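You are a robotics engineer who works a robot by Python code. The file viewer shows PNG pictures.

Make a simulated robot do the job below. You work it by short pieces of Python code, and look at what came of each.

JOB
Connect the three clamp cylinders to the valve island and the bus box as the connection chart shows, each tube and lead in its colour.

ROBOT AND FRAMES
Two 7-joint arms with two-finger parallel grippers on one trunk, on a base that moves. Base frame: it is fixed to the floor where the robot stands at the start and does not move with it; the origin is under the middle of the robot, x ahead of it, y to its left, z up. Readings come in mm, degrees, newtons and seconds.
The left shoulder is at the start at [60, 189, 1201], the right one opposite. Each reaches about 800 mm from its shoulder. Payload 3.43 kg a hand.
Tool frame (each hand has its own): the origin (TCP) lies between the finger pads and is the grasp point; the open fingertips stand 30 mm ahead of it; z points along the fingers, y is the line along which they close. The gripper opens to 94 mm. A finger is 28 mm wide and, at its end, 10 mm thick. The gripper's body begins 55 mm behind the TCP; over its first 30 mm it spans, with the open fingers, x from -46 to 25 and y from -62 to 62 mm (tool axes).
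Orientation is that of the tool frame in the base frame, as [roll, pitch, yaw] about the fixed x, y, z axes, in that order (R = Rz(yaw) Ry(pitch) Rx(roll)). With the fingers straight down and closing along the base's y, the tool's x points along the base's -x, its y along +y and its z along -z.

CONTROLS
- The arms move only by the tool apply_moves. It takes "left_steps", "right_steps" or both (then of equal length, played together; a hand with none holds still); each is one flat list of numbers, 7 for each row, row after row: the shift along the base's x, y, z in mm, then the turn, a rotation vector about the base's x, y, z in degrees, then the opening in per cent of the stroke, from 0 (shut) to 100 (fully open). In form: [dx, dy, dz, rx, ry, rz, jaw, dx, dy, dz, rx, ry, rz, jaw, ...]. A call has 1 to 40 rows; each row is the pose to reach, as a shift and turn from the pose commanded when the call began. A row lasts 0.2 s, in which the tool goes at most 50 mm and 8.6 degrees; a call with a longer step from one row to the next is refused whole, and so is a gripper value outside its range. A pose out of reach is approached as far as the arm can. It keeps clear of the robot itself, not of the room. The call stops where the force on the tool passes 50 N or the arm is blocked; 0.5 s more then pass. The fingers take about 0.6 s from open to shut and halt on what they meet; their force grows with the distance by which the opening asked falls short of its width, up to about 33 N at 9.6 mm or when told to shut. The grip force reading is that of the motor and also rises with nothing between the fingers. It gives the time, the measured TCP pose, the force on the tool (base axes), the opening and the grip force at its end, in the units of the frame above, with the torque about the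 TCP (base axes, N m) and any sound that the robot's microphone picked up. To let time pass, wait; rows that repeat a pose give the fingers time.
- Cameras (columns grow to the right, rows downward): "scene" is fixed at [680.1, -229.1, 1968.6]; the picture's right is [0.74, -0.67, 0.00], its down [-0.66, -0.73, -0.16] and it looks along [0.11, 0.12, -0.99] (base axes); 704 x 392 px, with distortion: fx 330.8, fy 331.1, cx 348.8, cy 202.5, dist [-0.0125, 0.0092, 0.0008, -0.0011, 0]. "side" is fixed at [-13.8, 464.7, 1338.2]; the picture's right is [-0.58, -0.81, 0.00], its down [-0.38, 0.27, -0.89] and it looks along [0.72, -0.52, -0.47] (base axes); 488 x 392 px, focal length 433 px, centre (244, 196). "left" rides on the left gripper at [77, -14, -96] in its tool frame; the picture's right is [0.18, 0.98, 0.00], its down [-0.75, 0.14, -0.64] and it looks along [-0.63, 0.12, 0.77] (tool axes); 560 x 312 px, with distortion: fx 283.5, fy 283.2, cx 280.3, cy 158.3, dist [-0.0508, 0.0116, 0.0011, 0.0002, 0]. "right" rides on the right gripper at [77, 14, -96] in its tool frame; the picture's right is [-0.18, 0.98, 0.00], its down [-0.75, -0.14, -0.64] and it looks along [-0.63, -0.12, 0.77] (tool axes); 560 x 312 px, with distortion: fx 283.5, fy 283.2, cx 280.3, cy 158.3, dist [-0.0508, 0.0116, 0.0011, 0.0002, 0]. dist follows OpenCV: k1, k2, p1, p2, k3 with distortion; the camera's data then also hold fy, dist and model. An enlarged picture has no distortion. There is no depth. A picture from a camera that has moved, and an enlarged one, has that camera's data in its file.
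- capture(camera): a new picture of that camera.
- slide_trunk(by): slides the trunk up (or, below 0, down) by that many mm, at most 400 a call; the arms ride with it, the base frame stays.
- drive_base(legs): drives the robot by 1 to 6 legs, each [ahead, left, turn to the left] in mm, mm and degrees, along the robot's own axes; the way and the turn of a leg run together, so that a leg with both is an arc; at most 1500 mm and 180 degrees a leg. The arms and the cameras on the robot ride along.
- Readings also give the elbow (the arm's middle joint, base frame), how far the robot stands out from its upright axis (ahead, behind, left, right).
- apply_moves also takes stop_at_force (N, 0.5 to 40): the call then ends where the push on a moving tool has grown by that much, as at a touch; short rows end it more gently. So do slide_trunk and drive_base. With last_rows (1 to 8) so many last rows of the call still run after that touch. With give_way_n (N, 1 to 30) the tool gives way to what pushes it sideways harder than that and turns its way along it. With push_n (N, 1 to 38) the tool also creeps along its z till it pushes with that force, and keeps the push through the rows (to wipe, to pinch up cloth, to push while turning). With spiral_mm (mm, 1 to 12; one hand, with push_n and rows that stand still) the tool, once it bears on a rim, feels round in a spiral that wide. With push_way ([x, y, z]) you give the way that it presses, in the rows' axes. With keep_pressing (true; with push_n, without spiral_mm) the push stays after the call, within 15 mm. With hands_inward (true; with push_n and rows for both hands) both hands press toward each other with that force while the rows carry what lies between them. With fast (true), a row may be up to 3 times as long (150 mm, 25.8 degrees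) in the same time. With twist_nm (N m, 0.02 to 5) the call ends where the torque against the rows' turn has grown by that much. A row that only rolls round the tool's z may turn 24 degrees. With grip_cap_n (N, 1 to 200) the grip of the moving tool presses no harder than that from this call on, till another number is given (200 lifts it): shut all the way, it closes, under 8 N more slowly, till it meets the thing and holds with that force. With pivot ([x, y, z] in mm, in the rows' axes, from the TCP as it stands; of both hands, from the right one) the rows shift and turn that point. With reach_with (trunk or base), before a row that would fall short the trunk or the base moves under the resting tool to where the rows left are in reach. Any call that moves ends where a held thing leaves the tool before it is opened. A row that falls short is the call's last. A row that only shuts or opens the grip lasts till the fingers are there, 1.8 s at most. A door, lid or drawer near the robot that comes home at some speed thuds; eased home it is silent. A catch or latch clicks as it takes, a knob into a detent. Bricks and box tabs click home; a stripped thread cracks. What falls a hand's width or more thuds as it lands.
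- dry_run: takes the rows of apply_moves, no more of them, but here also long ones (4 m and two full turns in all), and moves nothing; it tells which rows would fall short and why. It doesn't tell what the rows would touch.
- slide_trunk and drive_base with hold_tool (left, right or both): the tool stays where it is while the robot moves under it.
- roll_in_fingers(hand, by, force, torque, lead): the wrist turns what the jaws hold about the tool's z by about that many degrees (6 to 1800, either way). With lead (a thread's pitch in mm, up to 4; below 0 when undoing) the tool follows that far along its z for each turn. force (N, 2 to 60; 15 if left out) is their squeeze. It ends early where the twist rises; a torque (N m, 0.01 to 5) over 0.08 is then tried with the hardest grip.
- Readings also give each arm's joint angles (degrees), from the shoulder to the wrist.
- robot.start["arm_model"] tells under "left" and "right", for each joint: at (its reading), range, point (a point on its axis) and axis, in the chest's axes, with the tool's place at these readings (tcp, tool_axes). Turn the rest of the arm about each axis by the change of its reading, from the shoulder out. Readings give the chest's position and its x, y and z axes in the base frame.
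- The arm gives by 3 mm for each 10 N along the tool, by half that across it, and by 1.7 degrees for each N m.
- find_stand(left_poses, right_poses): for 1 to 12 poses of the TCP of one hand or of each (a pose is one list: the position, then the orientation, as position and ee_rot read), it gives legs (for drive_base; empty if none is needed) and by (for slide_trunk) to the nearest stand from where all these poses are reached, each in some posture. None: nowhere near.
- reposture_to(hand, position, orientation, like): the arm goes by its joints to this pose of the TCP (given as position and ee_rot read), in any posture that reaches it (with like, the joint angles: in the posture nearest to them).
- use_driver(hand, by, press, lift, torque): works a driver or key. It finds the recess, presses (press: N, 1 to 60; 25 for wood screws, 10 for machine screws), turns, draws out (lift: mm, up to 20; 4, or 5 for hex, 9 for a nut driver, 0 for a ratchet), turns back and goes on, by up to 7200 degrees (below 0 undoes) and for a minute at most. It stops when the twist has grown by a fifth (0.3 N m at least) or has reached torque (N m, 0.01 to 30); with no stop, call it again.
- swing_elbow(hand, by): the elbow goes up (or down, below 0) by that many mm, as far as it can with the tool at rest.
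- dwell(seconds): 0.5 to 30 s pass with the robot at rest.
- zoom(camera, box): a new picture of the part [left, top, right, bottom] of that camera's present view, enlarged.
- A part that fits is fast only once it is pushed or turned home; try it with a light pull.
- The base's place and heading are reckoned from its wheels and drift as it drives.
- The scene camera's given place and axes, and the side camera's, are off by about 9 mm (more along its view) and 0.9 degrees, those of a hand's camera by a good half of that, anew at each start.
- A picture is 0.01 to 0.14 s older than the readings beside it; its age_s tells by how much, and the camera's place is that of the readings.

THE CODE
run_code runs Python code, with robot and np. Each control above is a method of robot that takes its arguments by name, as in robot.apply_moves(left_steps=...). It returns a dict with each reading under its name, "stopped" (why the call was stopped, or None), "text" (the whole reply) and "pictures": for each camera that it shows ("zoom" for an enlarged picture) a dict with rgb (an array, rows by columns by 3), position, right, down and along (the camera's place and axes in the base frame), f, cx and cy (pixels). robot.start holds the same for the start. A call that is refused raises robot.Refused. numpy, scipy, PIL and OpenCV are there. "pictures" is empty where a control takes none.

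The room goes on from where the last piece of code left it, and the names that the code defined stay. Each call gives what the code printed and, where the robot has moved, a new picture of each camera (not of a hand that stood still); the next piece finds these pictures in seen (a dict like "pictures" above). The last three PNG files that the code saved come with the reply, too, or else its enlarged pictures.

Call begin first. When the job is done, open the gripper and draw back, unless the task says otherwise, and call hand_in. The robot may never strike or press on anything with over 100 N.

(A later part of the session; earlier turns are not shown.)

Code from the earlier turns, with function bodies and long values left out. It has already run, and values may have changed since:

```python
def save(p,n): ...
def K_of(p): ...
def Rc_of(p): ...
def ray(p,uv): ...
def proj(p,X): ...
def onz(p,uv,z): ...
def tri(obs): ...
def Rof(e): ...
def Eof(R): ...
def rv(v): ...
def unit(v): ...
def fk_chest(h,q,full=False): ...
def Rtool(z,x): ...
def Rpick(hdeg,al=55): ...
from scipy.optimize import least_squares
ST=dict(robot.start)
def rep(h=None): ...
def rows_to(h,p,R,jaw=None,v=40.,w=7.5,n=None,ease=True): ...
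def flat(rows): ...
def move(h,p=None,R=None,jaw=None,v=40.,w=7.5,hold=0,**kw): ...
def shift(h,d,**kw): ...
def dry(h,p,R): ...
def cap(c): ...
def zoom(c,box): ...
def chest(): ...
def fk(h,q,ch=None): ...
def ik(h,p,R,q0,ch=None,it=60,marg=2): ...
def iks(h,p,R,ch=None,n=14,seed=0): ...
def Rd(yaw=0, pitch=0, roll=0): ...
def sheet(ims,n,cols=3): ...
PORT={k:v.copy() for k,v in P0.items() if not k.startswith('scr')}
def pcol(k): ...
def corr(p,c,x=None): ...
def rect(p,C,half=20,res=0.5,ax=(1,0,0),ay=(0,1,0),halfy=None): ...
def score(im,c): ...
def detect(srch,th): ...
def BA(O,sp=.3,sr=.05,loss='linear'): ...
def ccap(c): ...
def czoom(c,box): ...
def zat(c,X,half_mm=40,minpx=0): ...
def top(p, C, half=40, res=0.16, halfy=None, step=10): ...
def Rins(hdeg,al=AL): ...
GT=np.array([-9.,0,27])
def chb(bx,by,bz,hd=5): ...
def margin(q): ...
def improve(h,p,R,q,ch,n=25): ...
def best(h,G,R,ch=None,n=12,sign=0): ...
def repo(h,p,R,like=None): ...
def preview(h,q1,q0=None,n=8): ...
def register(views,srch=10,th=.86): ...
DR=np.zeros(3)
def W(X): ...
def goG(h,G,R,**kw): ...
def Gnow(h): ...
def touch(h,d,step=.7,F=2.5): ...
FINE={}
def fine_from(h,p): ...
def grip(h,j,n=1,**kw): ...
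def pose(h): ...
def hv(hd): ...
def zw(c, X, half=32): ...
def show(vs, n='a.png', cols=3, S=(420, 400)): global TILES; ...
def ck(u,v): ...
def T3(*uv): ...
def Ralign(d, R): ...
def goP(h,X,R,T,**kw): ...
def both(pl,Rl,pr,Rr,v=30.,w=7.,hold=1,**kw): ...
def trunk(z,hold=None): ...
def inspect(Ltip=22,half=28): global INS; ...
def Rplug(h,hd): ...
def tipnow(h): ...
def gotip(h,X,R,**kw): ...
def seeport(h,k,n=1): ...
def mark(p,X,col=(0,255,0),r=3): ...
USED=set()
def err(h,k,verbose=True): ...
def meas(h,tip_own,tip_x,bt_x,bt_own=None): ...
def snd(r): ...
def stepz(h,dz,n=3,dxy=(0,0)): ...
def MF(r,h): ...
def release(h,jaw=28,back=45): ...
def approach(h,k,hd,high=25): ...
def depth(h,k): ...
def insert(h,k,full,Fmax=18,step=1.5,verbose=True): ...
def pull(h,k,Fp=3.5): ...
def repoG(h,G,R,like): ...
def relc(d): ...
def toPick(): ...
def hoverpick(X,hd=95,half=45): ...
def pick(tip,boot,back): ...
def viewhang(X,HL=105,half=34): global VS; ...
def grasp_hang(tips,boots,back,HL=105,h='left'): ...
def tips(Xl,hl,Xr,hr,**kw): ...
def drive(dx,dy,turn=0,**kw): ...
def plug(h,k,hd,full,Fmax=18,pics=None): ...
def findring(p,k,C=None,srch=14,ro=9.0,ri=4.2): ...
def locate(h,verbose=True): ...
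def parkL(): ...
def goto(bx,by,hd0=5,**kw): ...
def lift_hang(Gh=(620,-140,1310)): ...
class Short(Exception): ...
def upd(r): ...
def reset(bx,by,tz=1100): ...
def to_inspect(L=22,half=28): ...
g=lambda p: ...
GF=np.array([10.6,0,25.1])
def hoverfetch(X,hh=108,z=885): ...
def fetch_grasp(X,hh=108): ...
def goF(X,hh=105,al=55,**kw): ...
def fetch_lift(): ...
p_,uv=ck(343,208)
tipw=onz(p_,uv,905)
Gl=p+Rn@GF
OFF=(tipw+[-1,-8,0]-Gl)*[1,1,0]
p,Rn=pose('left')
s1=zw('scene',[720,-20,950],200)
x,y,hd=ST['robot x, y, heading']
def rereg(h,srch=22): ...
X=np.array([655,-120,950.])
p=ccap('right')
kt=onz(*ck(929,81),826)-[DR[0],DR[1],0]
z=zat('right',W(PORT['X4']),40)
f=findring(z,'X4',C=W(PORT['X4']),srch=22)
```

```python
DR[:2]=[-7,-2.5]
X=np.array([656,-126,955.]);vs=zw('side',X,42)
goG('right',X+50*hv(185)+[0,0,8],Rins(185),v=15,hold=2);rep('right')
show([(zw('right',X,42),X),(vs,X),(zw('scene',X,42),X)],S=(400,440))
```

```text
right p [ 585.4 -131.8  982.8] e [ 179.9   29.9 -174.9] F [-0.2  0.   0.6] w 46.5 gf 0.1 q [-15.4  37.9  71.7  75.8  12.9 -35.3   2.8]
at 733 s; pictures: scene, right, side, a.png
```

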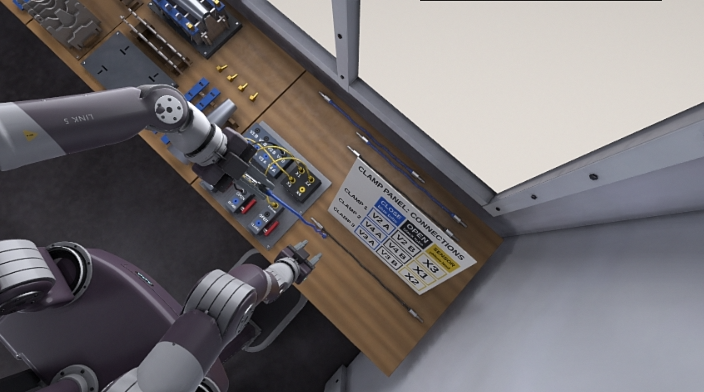

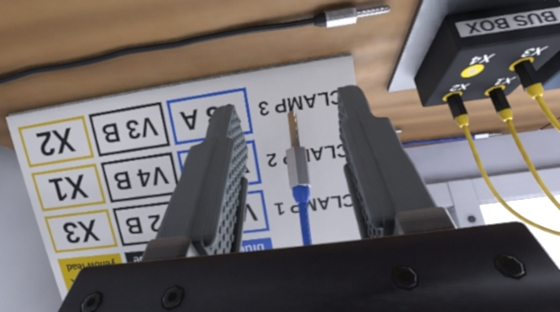

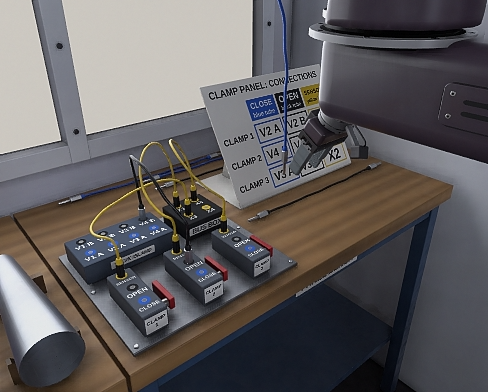

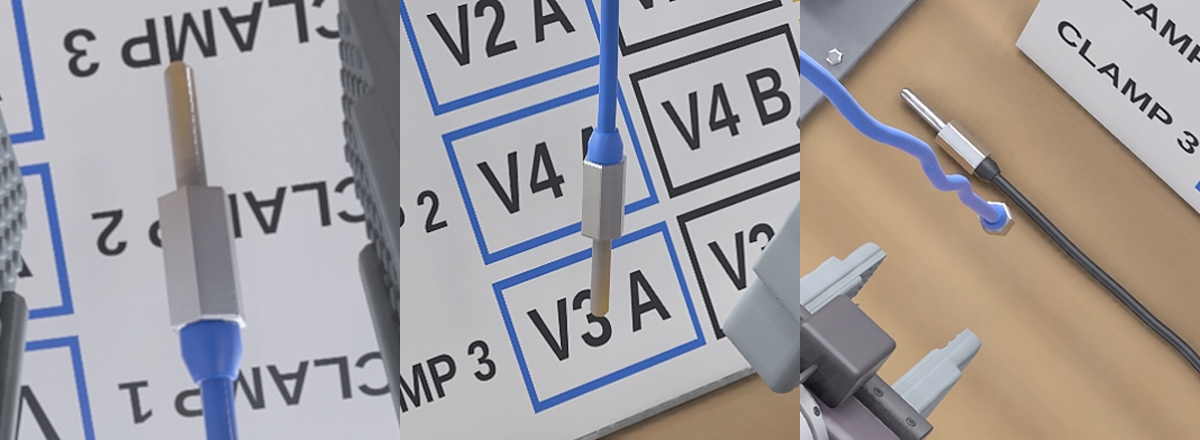

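```python
def swap_release():
    Rl=Rins(100,55);Rr=Rins(175)
    both(np.array([725,-20,1220.])-Rl@GF,Rl,np.array([595,-155,1080.])-Rr@GT,Rr,v=15)
    Rr=Rins(160)
    both(np.array([715,-60,1085.])-Rl@GF,Rl,np.array([610,-150,1320.])-Rr@GT,Rr,v=15);rep()
    grip('left',50,2);shift('left',hv(100)*70+[0,0,40],v=15)
    goto(180,-100);upd(robot.dwell(seconds=12))
    X=np.array([710,-150,1035.]);show([(zw('left',X,70),X),(zw('side',X,70),X),(zw('scene',X,70),X)],S=(400,400))
if grasp_hang([(178,62),(600,317)],[(215,378),(606,130),(991,213)],40.5,HL=185,h='right'): swap_release()
```

```text
[ 654.6 -126.5  920.3] [0.2, 0.2] [ 655.2 -125.8  986.3] [1.1, 0.3, 1.3] len 66.0 d [  -0.9   -1.  -100. ]
miss [-0.9  0.  -0.8]
right p [ 639.4 -125.7  984.5] e [-179.5   29.5 -174.5] F [0.2 0.9 1.1] w 12.5 gf 33.1 q [-13.1  42.5  64.3  70.   15.4 -26.7  -2.7] 
left p [ 715.2  -54.6 1112.4] e [-180.   35.  100.] F [ 0.6  0.6 -0.4] w 13.6 gf 33.1 q [ -15.6   57.9   18.7   68.2 -119.9  -38.3   60.7] 
right p [ 590.3 -143.1 1337.8] e [180.   30.2 160.3] F [-0.8 -0.4 -0.9] w 12.4 gf 32.7 q [-21.7   9.6  -5.8 138.1 125.3 -26.7 -86.1] 
base [179.1, -101.0, 5.0] None
at 761 s; pictures: scene, right, left, side, a.png
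```

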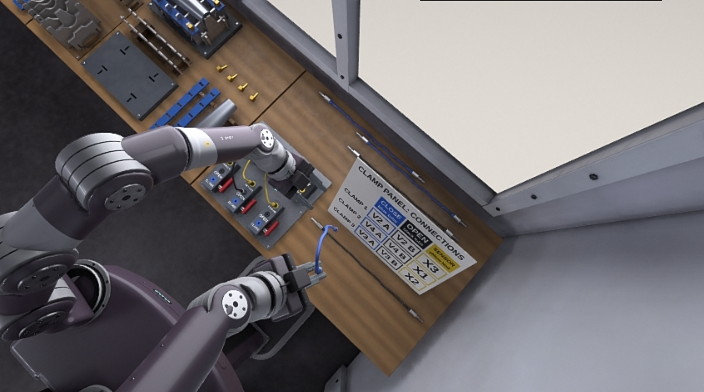

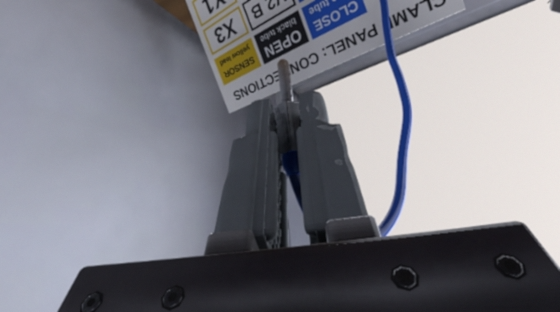

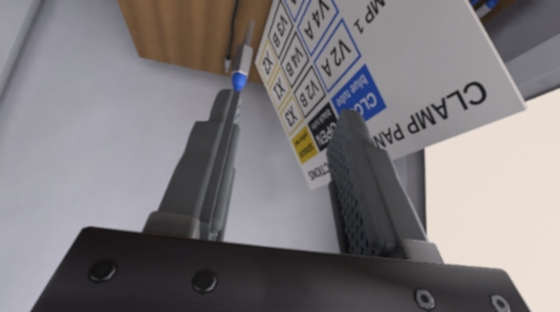

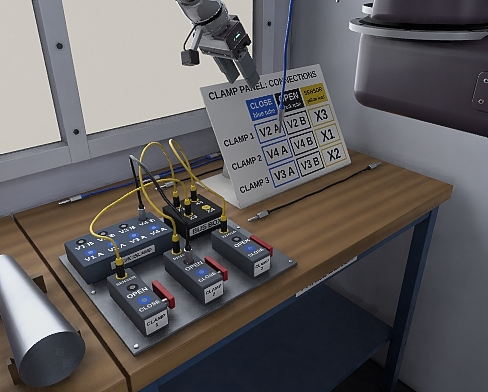

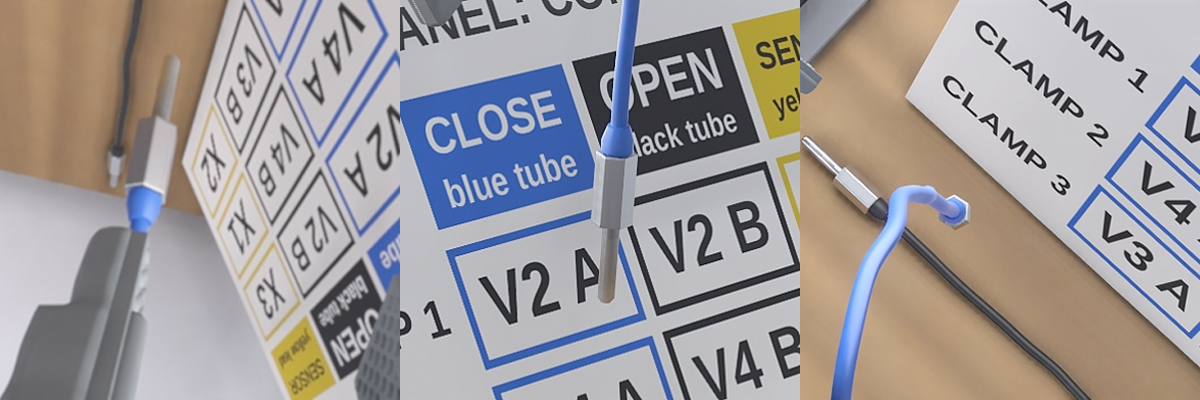

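```python
if grasp_hang([(173,56),(606,303)],[(140,226),(619,126),(951,209)],40.5): to_inspect(46,42)
```

```text
[ 693.9 -142.  1002.5] [1.2, 1.2] [ 691.  -141.4 1070.3] [2.4, 2.1, 0.8] len 67.9 d [  4.2  -0.9 -99.9]
miss [ 0.6 -0.9 -0.2]
left p [ 688.7 -128.2 1068.5] e [177.2  30.7 103.9] F [ 1.  -0.2  0.8] w 11.9 gf 32.8 q [ -20.9   55.5   26.2   72.2 -104.8  -25.7   51. ] 
left p [ 657.5  -73.6 1167.9] e [180.   30.3  99.9] F [ 0.2  0.6 -1.2] w 11.9 gf 33.0 q [ -14.    40.9   12.    96.9 -121.3  -34.    57.9] 
right p [ 548.9 -206.6 1168.8] e [179.8  29.7 179.6] F [ 1.2 -0.2 -0.4] w 11.8 gf 33.0 q [-17.2   0.8  46.9 126.8  26.4 -24.9  -4.5]
at 769 s; pictures: scene, right, left, side, a.png
```

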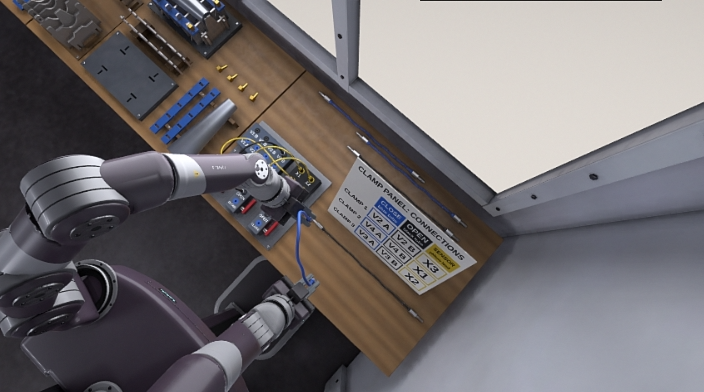

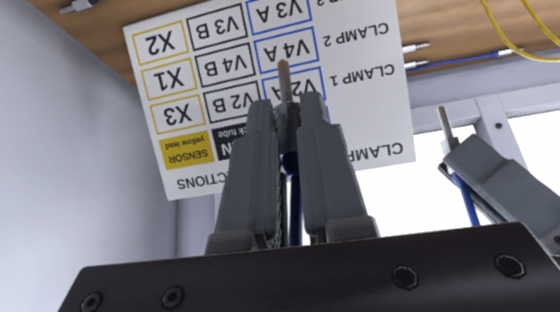

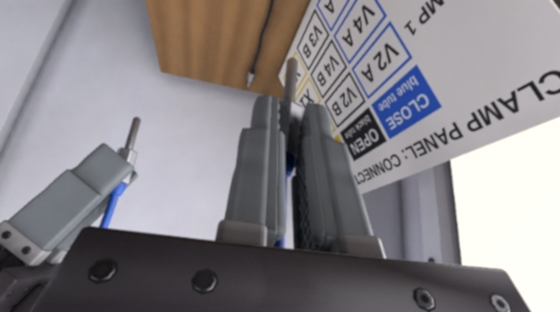

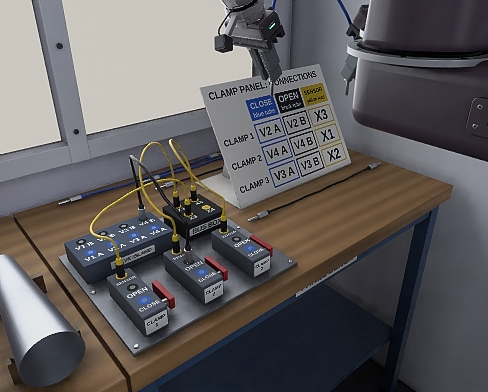

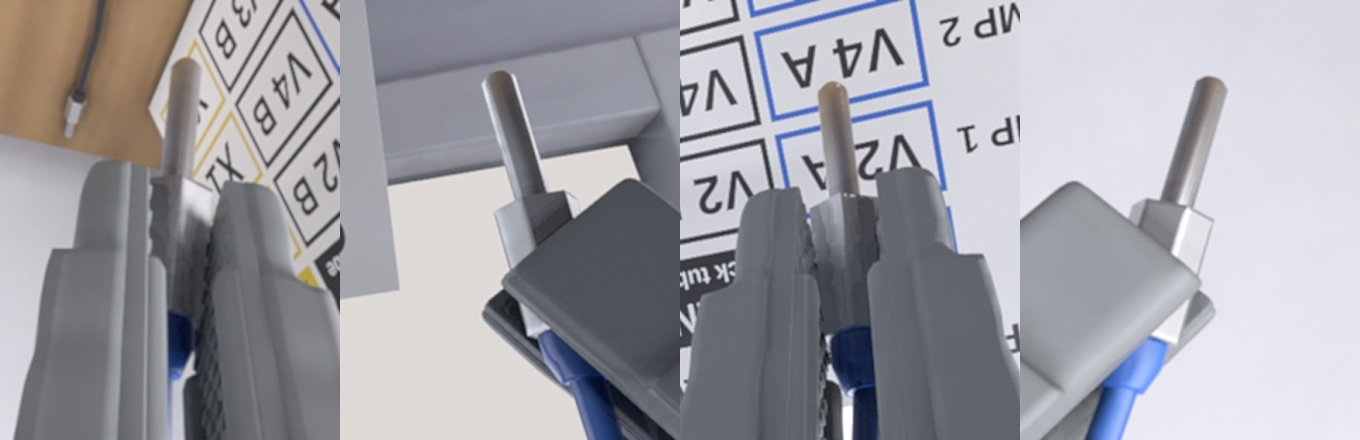

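```python
meas('left',(186,59),(496,72),(583,379));meas('right',(832,83),(1212,77),(1122,388))
goto(140,100)
tips([690,390,1110],100,[490,230,1110],185)
trunk(1280,'both')
tips([680,385,900],100,[470,220,960],185,v=20,stop_at_force=6);rep();rereg('left',14)
C=W(PORT['V4A'])
tips(C+[-8,50,22],100,[470,165,950],185,v=12,stop_at_force=6);rep()
e=approach('left','V4A',100,high=20)
show([(zw('left',C,30),C),(zw('right',C+[0,0,30],60),C),(zw('scene',C,90),C)],S=(400,400))
```

```text
left tip [20.9 -0.8 64.8] gap 1.1 tip on y=0 [20.   0.  64.5] boot on y=0 [-15.6   0.    8.7] len 66.2 angle from z 32.6
right tip [17.1  0.1 64.6] gap 0.3 tip on y=0 [16.9  0.  64.5] boot on y=0 [-16.8   0.    7.7] len 66.0 angle from z 30.6
base [142.9, 105.0, 4.8] None
left p [680.8 400.2 966.2] e [179.9  32.8 100.3] F [ 0.3 -0.4 -0.5] w 11.8 gf 33.1 q [  19.2   73.9    8.9   56.7 -140.8  -56.1   49.2] 
right p [ 452.6  217.1 1022.8] e [ 180.    30.8 -174.7] F [-0.2  0.   1.1] w 11.8 gf 33.1 q [-61.1  31.5  34.  106.8  73.2 -27.8 -14.3] 
drift [('C1c', array([3. , 2.3])), ('V1A', array([2.5, 1.4]))]
[-4.2 -0.7  0. ]
left p [683.7 249.3 955.4] e [179.9  32.7  99.8] F [-0.4  0.9 -1.2] w 11.8 gf 32.9 q [   2.3   67.    15.2   66.  -127.9  -43.1   49.9] 
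right p [ 450.4  165.6 1014.6] e [ 180.    30.7 -175. ] F [ 1.3  0.1 -1. ] w 11.8 gf 32.8 q [-56.9  24.5  44.9 109.5  58.5 -30.2  -1.8] 
  fix [0.2 2.4 0.2] [('C3o', 0.1), ('V4A', 0.0)]
at hover [ 1.2  0.3 21.8]
locate: no ring
  e [-0.7 -1.9  4.3]
  e [0.3 3.1 4.3]
locate: no ring
  e [-0.4 -2.2  4.3]
at 797 s; pictures: scene, right, left, side, a.png
```

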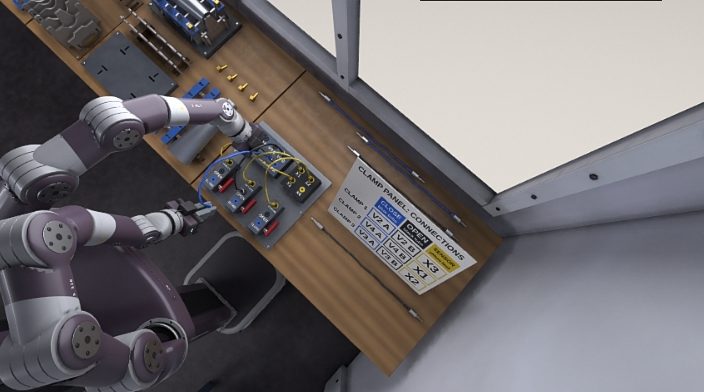

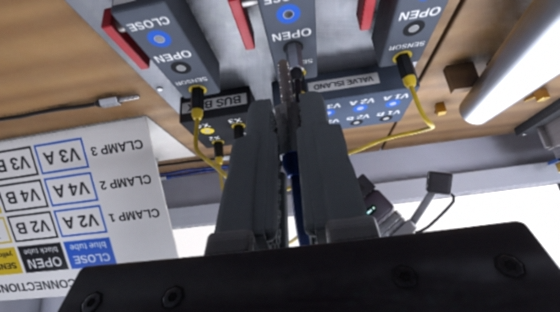

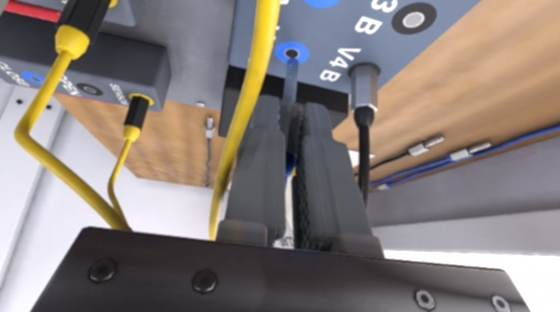

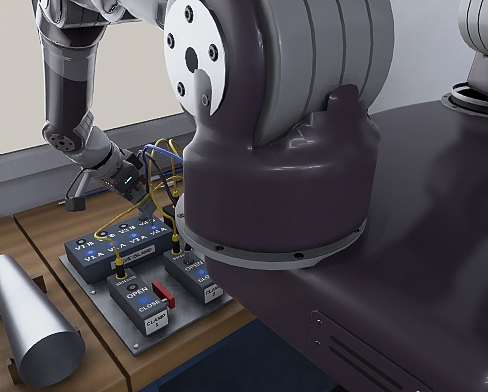

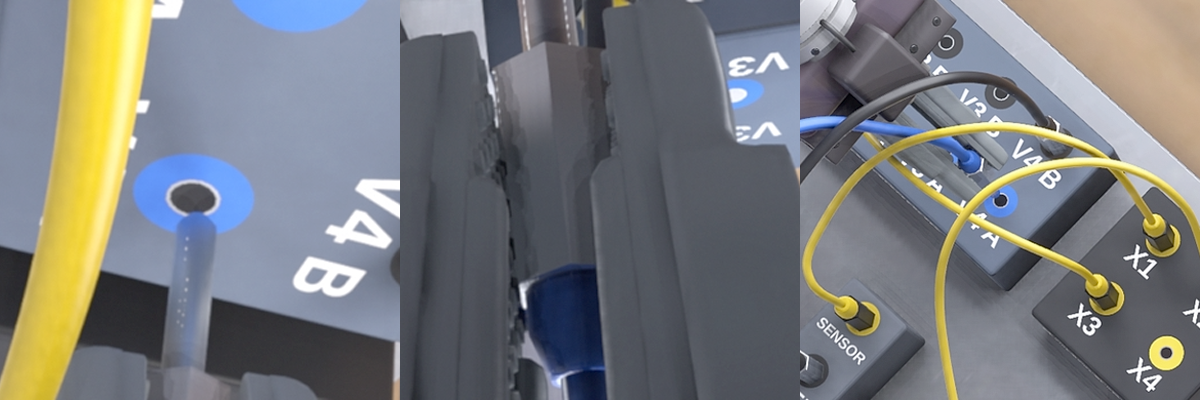

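```python
def locate(h,verbose=True):
    raw=robot.capture(camera=h)['pictures'][h];FINE[h]=fine_from(h,raw)
    p=corr(raw,h);obs=[]
    for k in PORT:
        if k in USED: continue
        f=findring(p,k,C=W(PORT[k]),srch=7)
        if f and f[2]>.8: obs.append((k,f[1],f[2]))
    if len(obs)<1:
        print('locate: no ring');return None
    X=np.array([W(PORT[o[0]]) for o in obs]);U=np.array([o[1] for o in obs]);sg=np.array([.2 if o[2]>.9 else .6 for o in obs])[:,None]
    def cam(x):
        q=dict(p);q['position']=p['position']+x[:3];R2=rv(x[3:])@Rc_of(p);q['right'],q['down'],q['along']=R2.T;return q
    f=lambda x:np.r_[((proj(cam(x),X)-U)/sg).ravel(),x/np.array([3,3,.6,.1,.1,.2])]
    s=least_squares(f,np.zeros(6),loss='soft_l1');x=s.x;res=np.linalg.norm(proj(cam(x),X)-U,axis=1)
    T,R=FINE[h];T=p['position']+x[:3]+rv(x[3:])@(T-p['position']);R=rv(x[3:])@R
    if verbose: print('  fix',x[:3],[(o[0],round(float(e),1),round(o[2],2)) for o,e in zip(obs,res)])
    DR[:2]-=.6*x[:2];T[:2]-=.6*x[:2]
    return T,R
for i in range(3):
    e=err('left','V4A');print(e)
    if np.hypot(*e[:2])<.9: break
    shift('left',[-e[0]*.6,-e[1]*.6,0],hold=1)
pics=[]
ok=insert('left','V4A',30,22);pics.append((zw('left',C,25),C))
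if ok and pull('left','V4A'):
    release('left',jaw=24);USED.add('V4A')
    shift('left',hv(100)*70+[0,0,10],v=10,stop_at_force=4)
pics.append((zw('scene',[660,220,950],150),[660,220,950]))
show(pics,S=(500,400))
```

```text
fix [-0.3  3.2  1.1] [('C3o', 0.0, 0.91), ('V4A', 0.8, 0.89), ('V3B', 0.5, 0.9)]
[-0.1  2.6  5. ]
  fix [-0.6 -0.1 -0. ] [('C3o', 0.1, 0.9), ('V4A', 0.0, 0.91)]
[0.4 0.7 4.9]
-2.7:[0 0 0] -0.7:[0 0 0] 0.5:[ 0  0 -1] 1.6:[0 0 0] 3.7:[0 0 0] 4.9:[-1 -1  0] 6.6:[-1 -2  0] 9.3:[-2 -2  1] 12.3:[-2 -3  2] 13.2:[-2  0  3] 15.3:[-1 -2  3] 19.0:[-1 -1  3] 19.1:[-1 -1  7] 21.9:[-3 -2 12] 24.3:[-2 -2  9] 24.3:[-1 -1  9] 26.5:[-1 -1  9] 28.1:[-1  0  9] 29.5:[-1 -1  8] 32.2:[-2  1  9]*['heard: snap'] 32.5:[-2  1 11] 32.5:[-3  1 14] 32.1:[-2 -1 18] 32.1:[-2 -1 21]
V4A snap True depth 32.1 F [-2.1 -1.2 20.5]
pull [ 3.5  0.3 -4.4] depth 32.5 -> 31.8 []
at 826 s; pictures: scene, left, side, a.png
```

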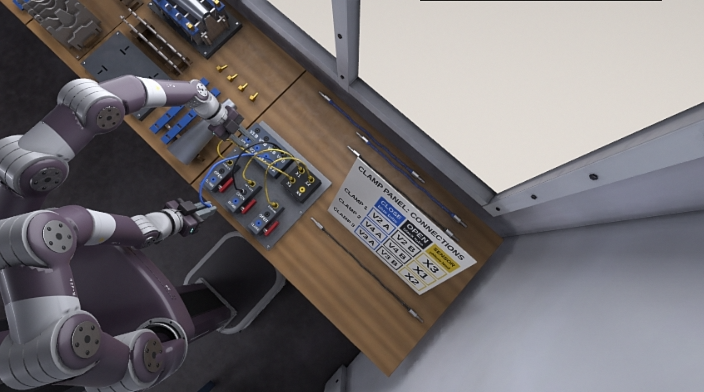

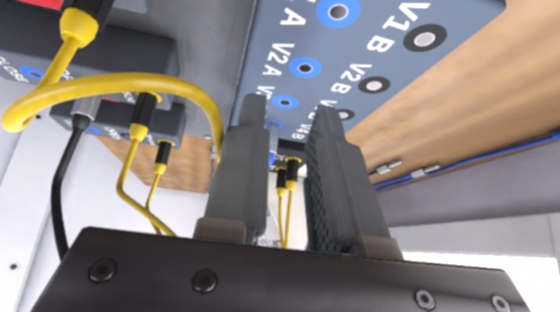

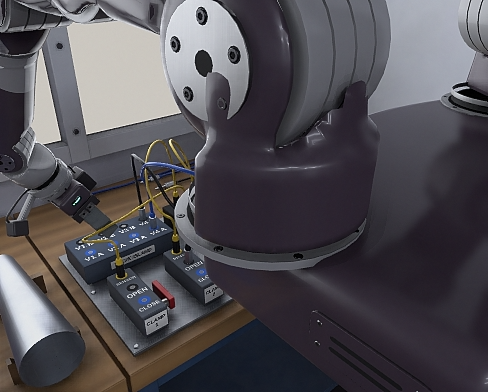

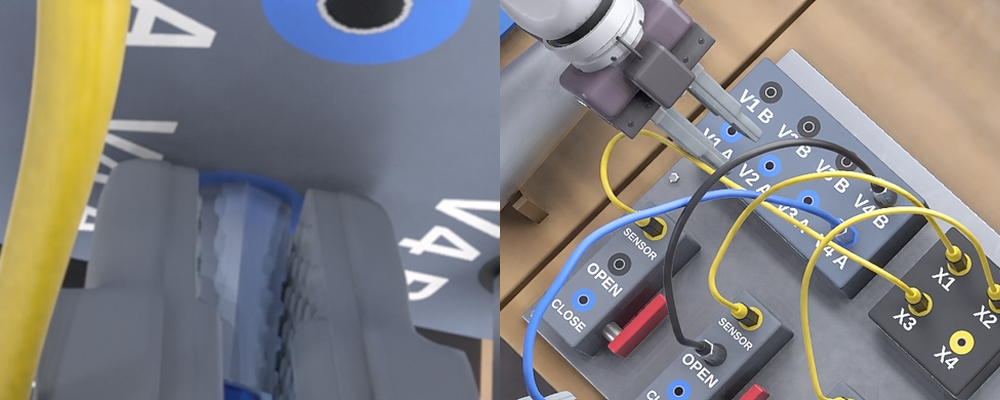

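```python
shift('left',hv(100)*70+[0,0,50],v=12,stop_at_force=4);shift('left',[-20,50,90],v=30)
R=Rplug('right',185);C=W(PORT['C2c']);pics=[]
gotip('right',C+[-20,0,35],R,v=15,stop_at_force=6);rep('right')
ok=plug('right','C2c',185,30,Fmax=22,pics=pics)
if ok: shift('right',hv(185)*15+[0,0,40],v=25)
pics.append((zw('scene',[640,170,950],170),[640,170,950]))
show(pics,S=(500,400))
```

```text
right p [478.  173.6 967.3] e [-179.9   30.7 -175. ] F [-1.  -0.7 -0.9] w 11.8 gf 32.9 q [-52.8  34.2  47.   98.8  52.8 -30.8   0.1] 
  fix [ 1.1 -0.7 -0.3] [('C1o', 0.0, 0.91), ('C2c', 0.1, 0.94), ('C3c', 0.0, 0.94), ('C3o', 0.3, 0.89)]
at hover [ 1.4 -0.5 26.2]
  e [ 0.4 -0.4  4. ]
-2.1:[0 0 0] -1.0:[0 0 0] 0.7:[0 0 0] 2.8:[0 0 0] 3.5:[-1  1  0] 4.1:[-2  3  2] 6.7:[-1  3  0] 8.3:[-1  2  0] 12.6:[-2  1  2] 14.7:[-2  1  3] 17.1:[-2  1  2] 18.6:[-2  0  5] 20.4:[-2  0  9] 20.6:[-2  0 12] 23.8:[0 0 9] 25.3:[-1  0 10] 27.0:[ 1  0 10] 28.9:[-1  1 10] 29.2:[ 1  0 10] 31.5:[ 1  0 12]*['heard: snap'] 31.6:[-1  0 16] 30.8:[ 2 -1 22]
C2c snap True depth 30.8 F [ 1.6 -1.4 21.5]
pull [ 2.3  2.4 -4.6] depth 30.8 -> 30.8 []
at 860 s; pictures: scene, right, left, side, a.png
```

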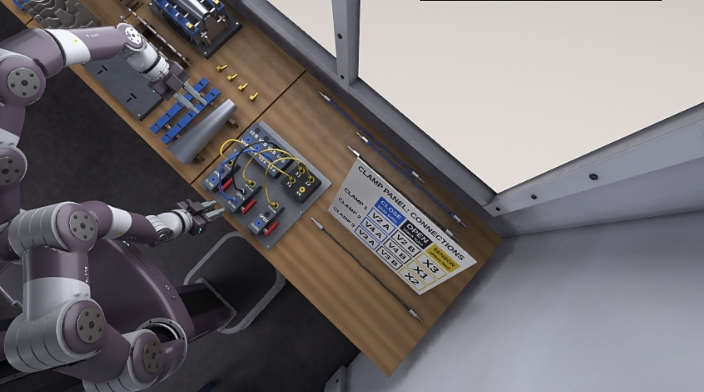

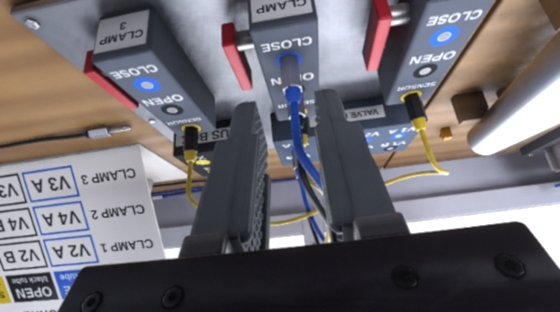

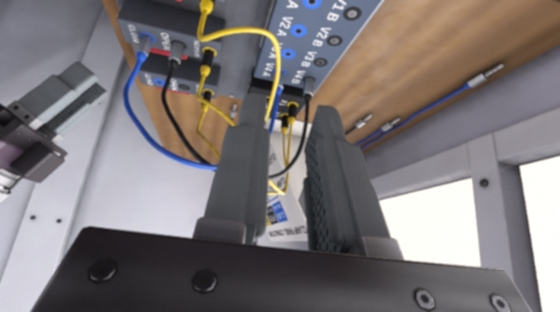

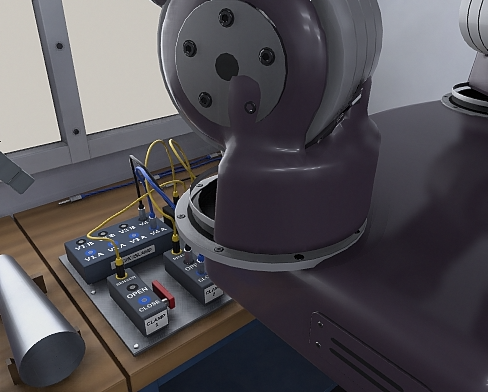

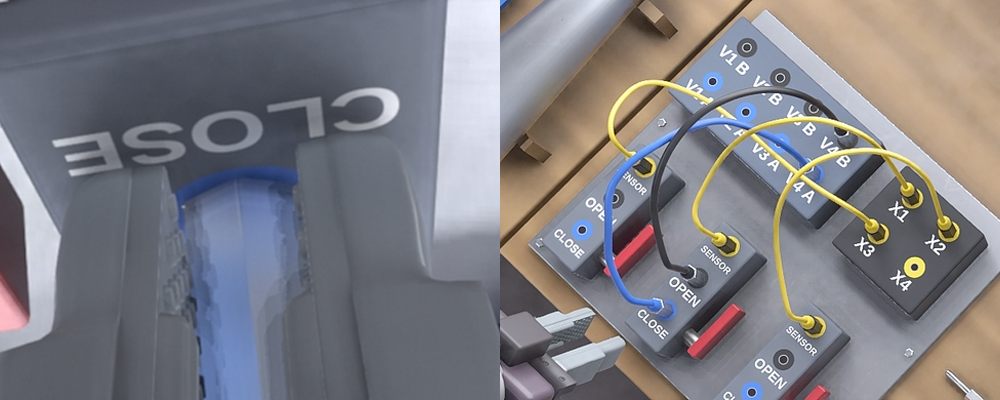

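```python
reset(180,-45,1080)
hoverpick([668,-62],half=50)
```

```text
base [182.8, -47.8, 5.1] None
right p [669.2 -86.  898.9] e [179.9 -60.   95.2] F [ 0.3 -0.1  0.8] w 27.7 gf 0.1 q [   9.8   44.    23.8   84.2 -113.2  -68.3 -150.1]
at 879 s; pictures: scene, right, left, side, a.png
```

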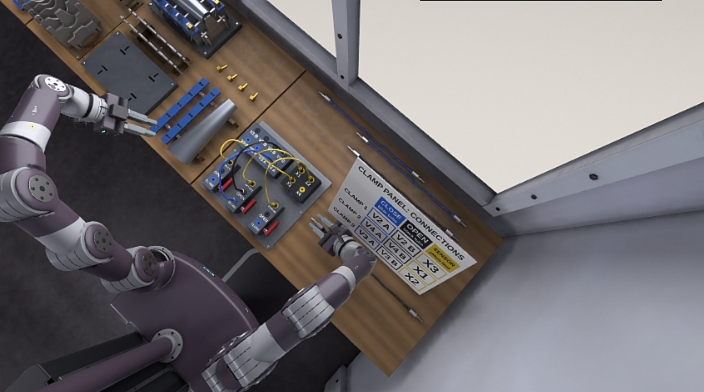

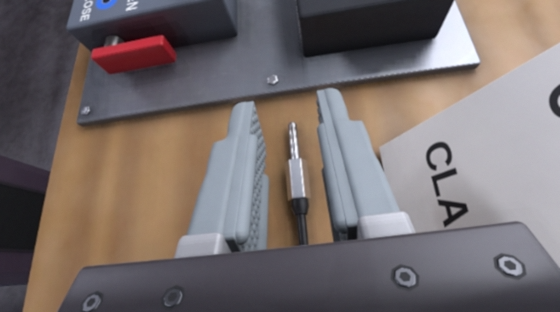

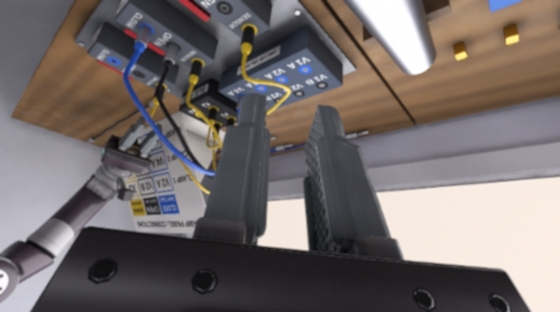

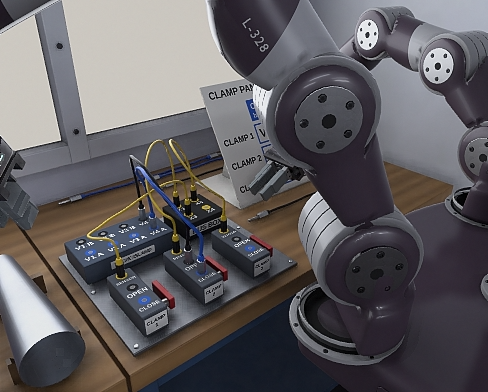

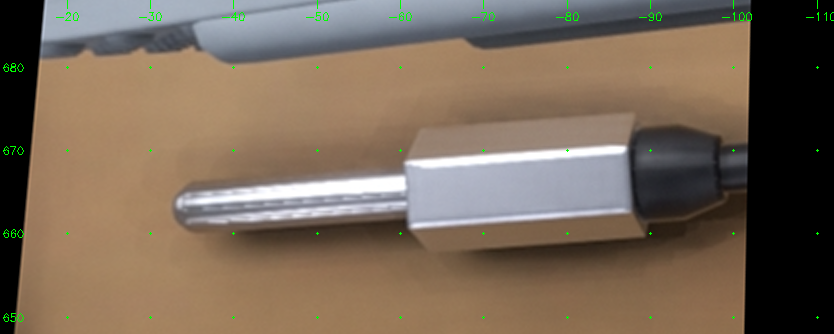

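```python
DR[:2]=[-5,-3.7]
if pick((663.2,-32.7),(668,-98.6),46.5):
    lift_hang((620,-140,1320));goto(183,-105);upd(robot.dwell(seconds=12))
    viewhang(np.array([709,-153,1036.]),half=46)
```

```text
touch True [666.6 -79.1 826. ] [666.3 -80.  825.9]
right p [668.1 -98.3 847.2] e [180.  -60.3  93.8] F [-0.1 -1.1 -0.1] w 13.3 gf 33.3 q [  11.6   50.8   26.    80.1 -111.6  -66.7 -155.2] 
width 13.3
right p [ 599.3 -131.8 1338.8] e [-179.9   29.9  160.4] F [ 0.   0.5 -0.3] w 13.0 gf 33.0 q [-22.7   0.5  15.9 124.5 127.6 -27.7 -87.6] 
base [178.9, -103.6, 4.9] None
left p [ 689.6  -84.3 1063.6] e [-179.7   30.   105.1] F [ 0.6 -0.1 -1. ] w 46.8 gf 0.2 q [ -14.5   61.    18.9   76.2 -109.7  -29.    50.1]
at 924 s; pictures: scene, right, left, side, a.png
```

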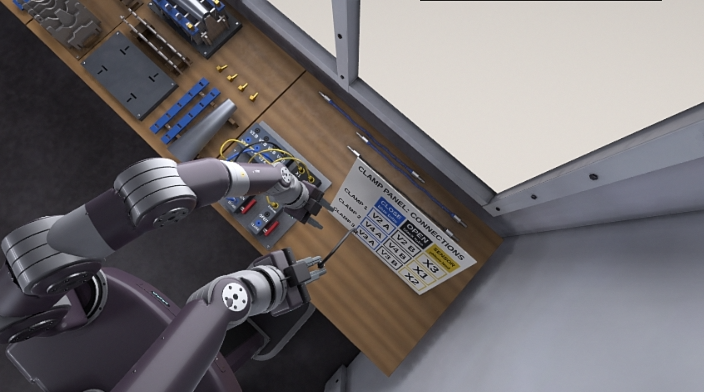

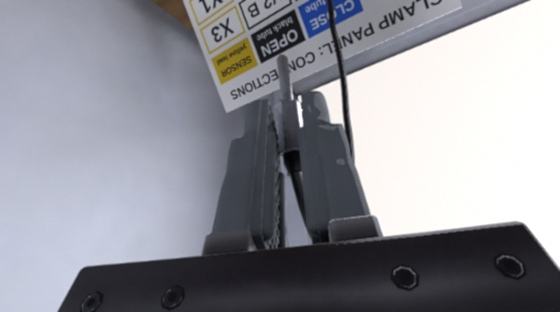

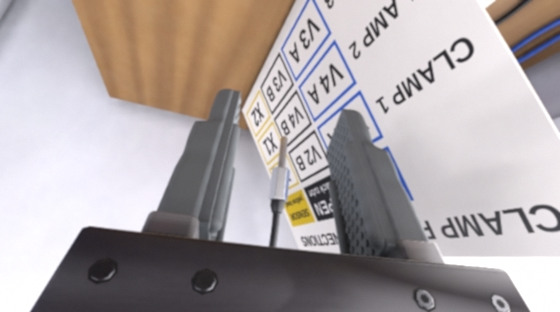

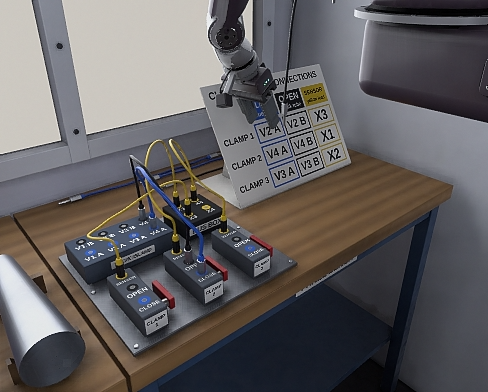

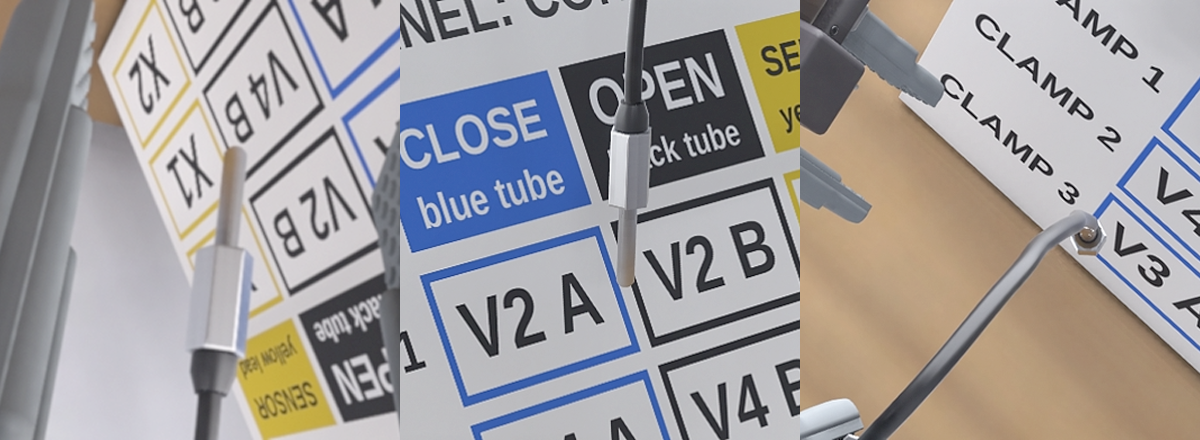

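```python
if grasp_hang([(236,148),(626,286)],[(211,393),(633,102),(1088,233)],40.5): to_inspect(46,42)
```

```text
[ 727.7 -182.  1002. ] [0.6, 0.6] [ 729.6 -183.8 1065.6] [1.2, 0.6, 0.7] len 63.7 d [ -3.    2.8 -99.9]
miss [-1.4 -0.3  0.2]
left p [ 726.  -167.6 1070.6] e [-178.7   28.1  105.7] F [-0.6  0.5 -0.1] w 13.6 gf 32.6 q [ -23.9   73.4    5.    65.1 -128.9  -30.9   80.8] 
left p [ 657.8  -80.9 1170.2] e [-179.4   30.    99.9] F [ 1.3 -1.1 -0.1] w 13.6 gf 32.9 q [ -14.2   44.6   11.5   95.7 -119.8  -33.2   56. ] 
right p [ 547.4 -211.1 1169. ] e [-180.    29.9  179.9] F [ 0.  -0.3 -0.7] w 13.3 gf 33.2 q [-17.2 -17.4  75.3 108.7  37.1 -18.2 -16.4]
at 932 s; pictures: scene, right, left, side, a.png
```

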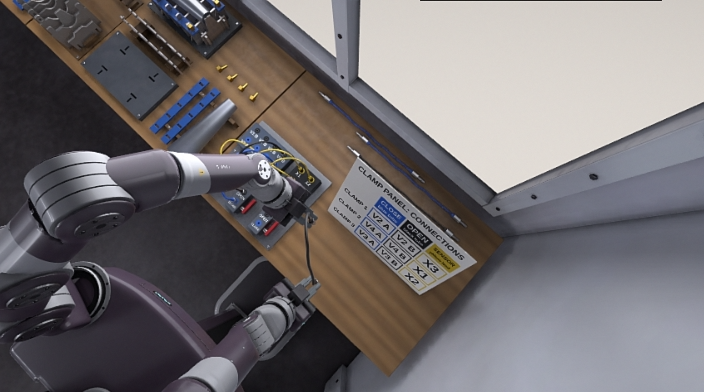

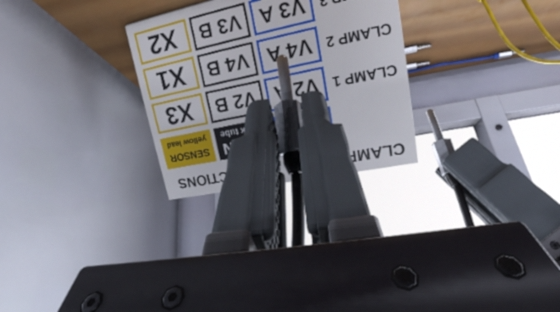

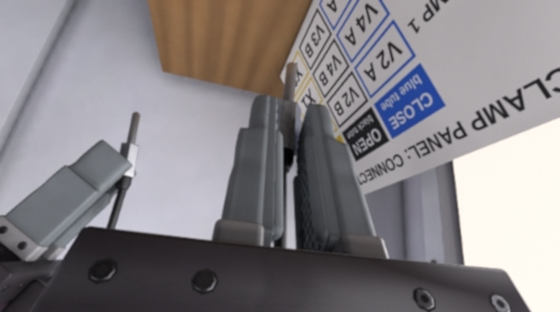

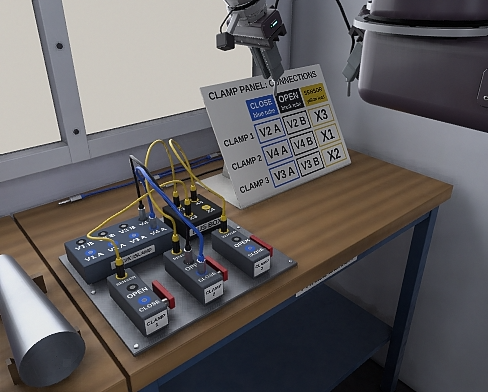

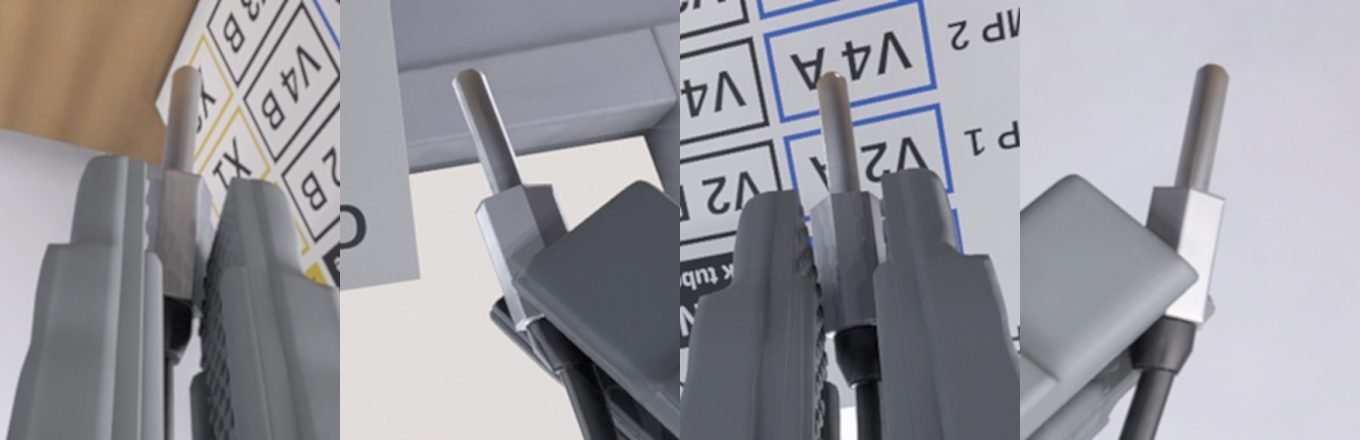

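```python
meas('left',(188,67),(466,70),(574,367));meas('right',(831,73),(1214,65),(1158,371))
goto(165,70)
tips([730,290,1110],100,[560,125,1110],185)
trunk(1290,'both')
tips([730,290,1000],100,[530,105,1025],185,v=20,stop_at_force=5)
tips([730,280,897],100,[530,100,985],185,v=20,stop_at_force=5);rep();rereg('left',14)
C=W(PORT['V3B'])
e=approach('left','V3B',100,high=20)
show([(zw('left',C,30),C),(zw('scene',[640,170,950],170),[640,170,950])],S=(500,400))
```

```text
left tip [16.7  0.3 69.1] gap 0.8 tip on y=0 [15.7  0.  68.6] boot on y=0 [-14.8   0.   10.9] len 65.3 angle from z 27.8
right tip [19.  -0.1 66.7] gap 0.1 tip on y=0 [19.   0.  66.7] boot on y=0 [-19.5   0.   13.8] len 65.4 angle from z 36.0
base [171.3, 69.4, 5.2] None
left p [724.6 296.8 966. ] e [180.   27.8  99.8] F [-0.9 -0.2 -0.2] w 13.6 gf 32.9 q [   8.7   69.4   16.4   53.4 -142.3  -49.4   58.7] 
right p [ 507.    98.7 1050. ] e [ 179.8   36.2 -174.9] F [ 0.  -0.3  0.1] w 13.2 gf 33.0 q [-49.3  -0.3  71.2  99.5  61.3 -30.7 -14.1] 
drift [('V2A', array([1.7, 2.3])), ('V3A', array([1.5, 2.4]))]
[-3.4 -1.4  0. ]
  fix [-1.6  2.   0.7] [('C3o', 0.4, 0.88), ('V3A', 0.3, 0.95), ('V3B', 0.2, 0.96)]
at hover [ 0.6  2.1 20.5]
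  e [0.6 0.5 2.9]
  e [0.7 0.6 3.1]
  e [ 0.4 -1.   3.6]
at 954 s; pictures: scene, right, left, side, a.png
```

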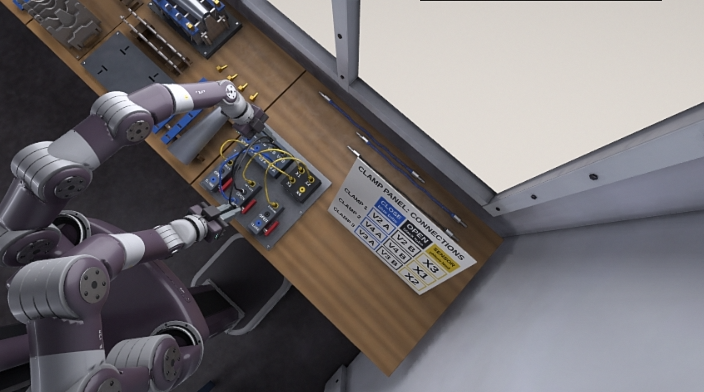

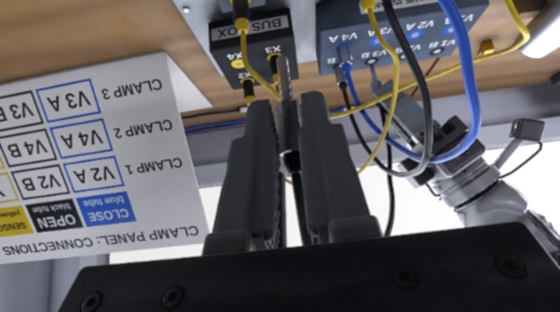

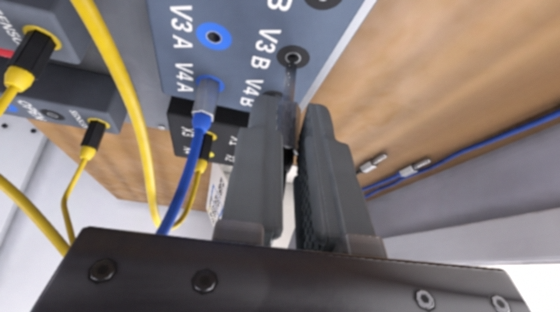

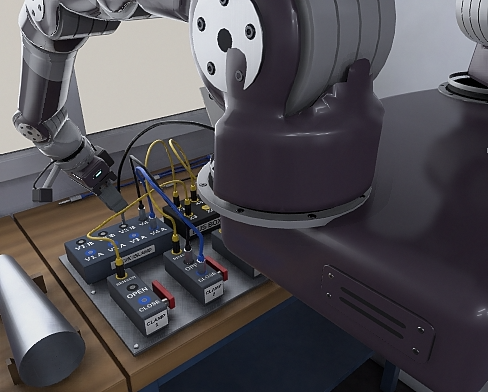

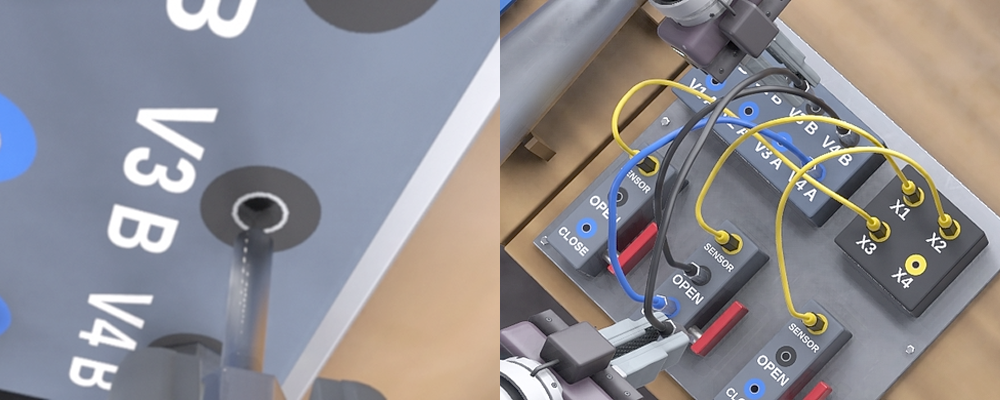

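```python
pics=[]
ok=insert('left','V3B',30,22);pics.append((zw('left',C,25),C))
if ok and pull('left','V3B'):
    release('left',jaw=24);USED.add('V3B')
    shift('left',hv(100)*90+[0,0,50],v=10,stop_at_force=4);shift('left',[-20,50,90],v=30)
    R=Rplug('right',185);C=W(PORT['C3o'])
    gotip('right',C+[-15,0,50],R,v=12,stop_at_force=5);rep('right')
    e=approach('right','C3o',185,high=22)
    pics.append((mark(zw('right',C+[0,0,12],30),[tipnow('right')]),C))
pics.append((zw('scene',[640,170,950],170),[640,170,950]))
show(pics,S=(450,400))
```

```text
-1.2:[0 0 0] 0.3:[ 0  0 -1] 1.0:[0 0 0] 2.1:[0 0 0] 3.8:[0 1 0] 4.6:[0 1 0] 7.4:[0 1 0] 10.3:[1 1 1] 11.5:[0 2 4] 14.2:[1 1 3] 17.2:[2 2 3] 17.7:[2 1 5] 19.1:[0 1 9] 21.4:[-1  1 12] 24.7:[0 1 9] 26.0:[-1  2  9] 27.1:[0 2 9] 28.2:[1 1 9] 30.1:[1 0 9]*['heard: snap'] 30.2:[ 0  1 12] 31.0:[ 0  0 14] 31.1:[ 0  1 18] 30.7:[-1  0 19]
V3B snap True depth 30.7 F [-1.4 -0.2 18.7]
pull [ 3.   0.  -5.2] depth 30.6 -> 30.3 []
right p [526.8  65.8 985.6] e [ 179.8   36.1 -175.4] F [0.4 0.2 0.5] w 13.2 gf 32.8 q [-40.4   5.8  83.8  86.1  45.1 -33.   -5. ] 
  fix [ 1.5 -0.7  0.1] [('C3o', 0.0, 0.94)]
at hover [ 3.9 -0.1 21.1]
  e [-2.8 -1.   4.8]
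  e [ 1.4 -0.   3.8]
  e [0.6 0.3 3.5]
at 991 s; pictures: scene, right, left, side, a.png
```

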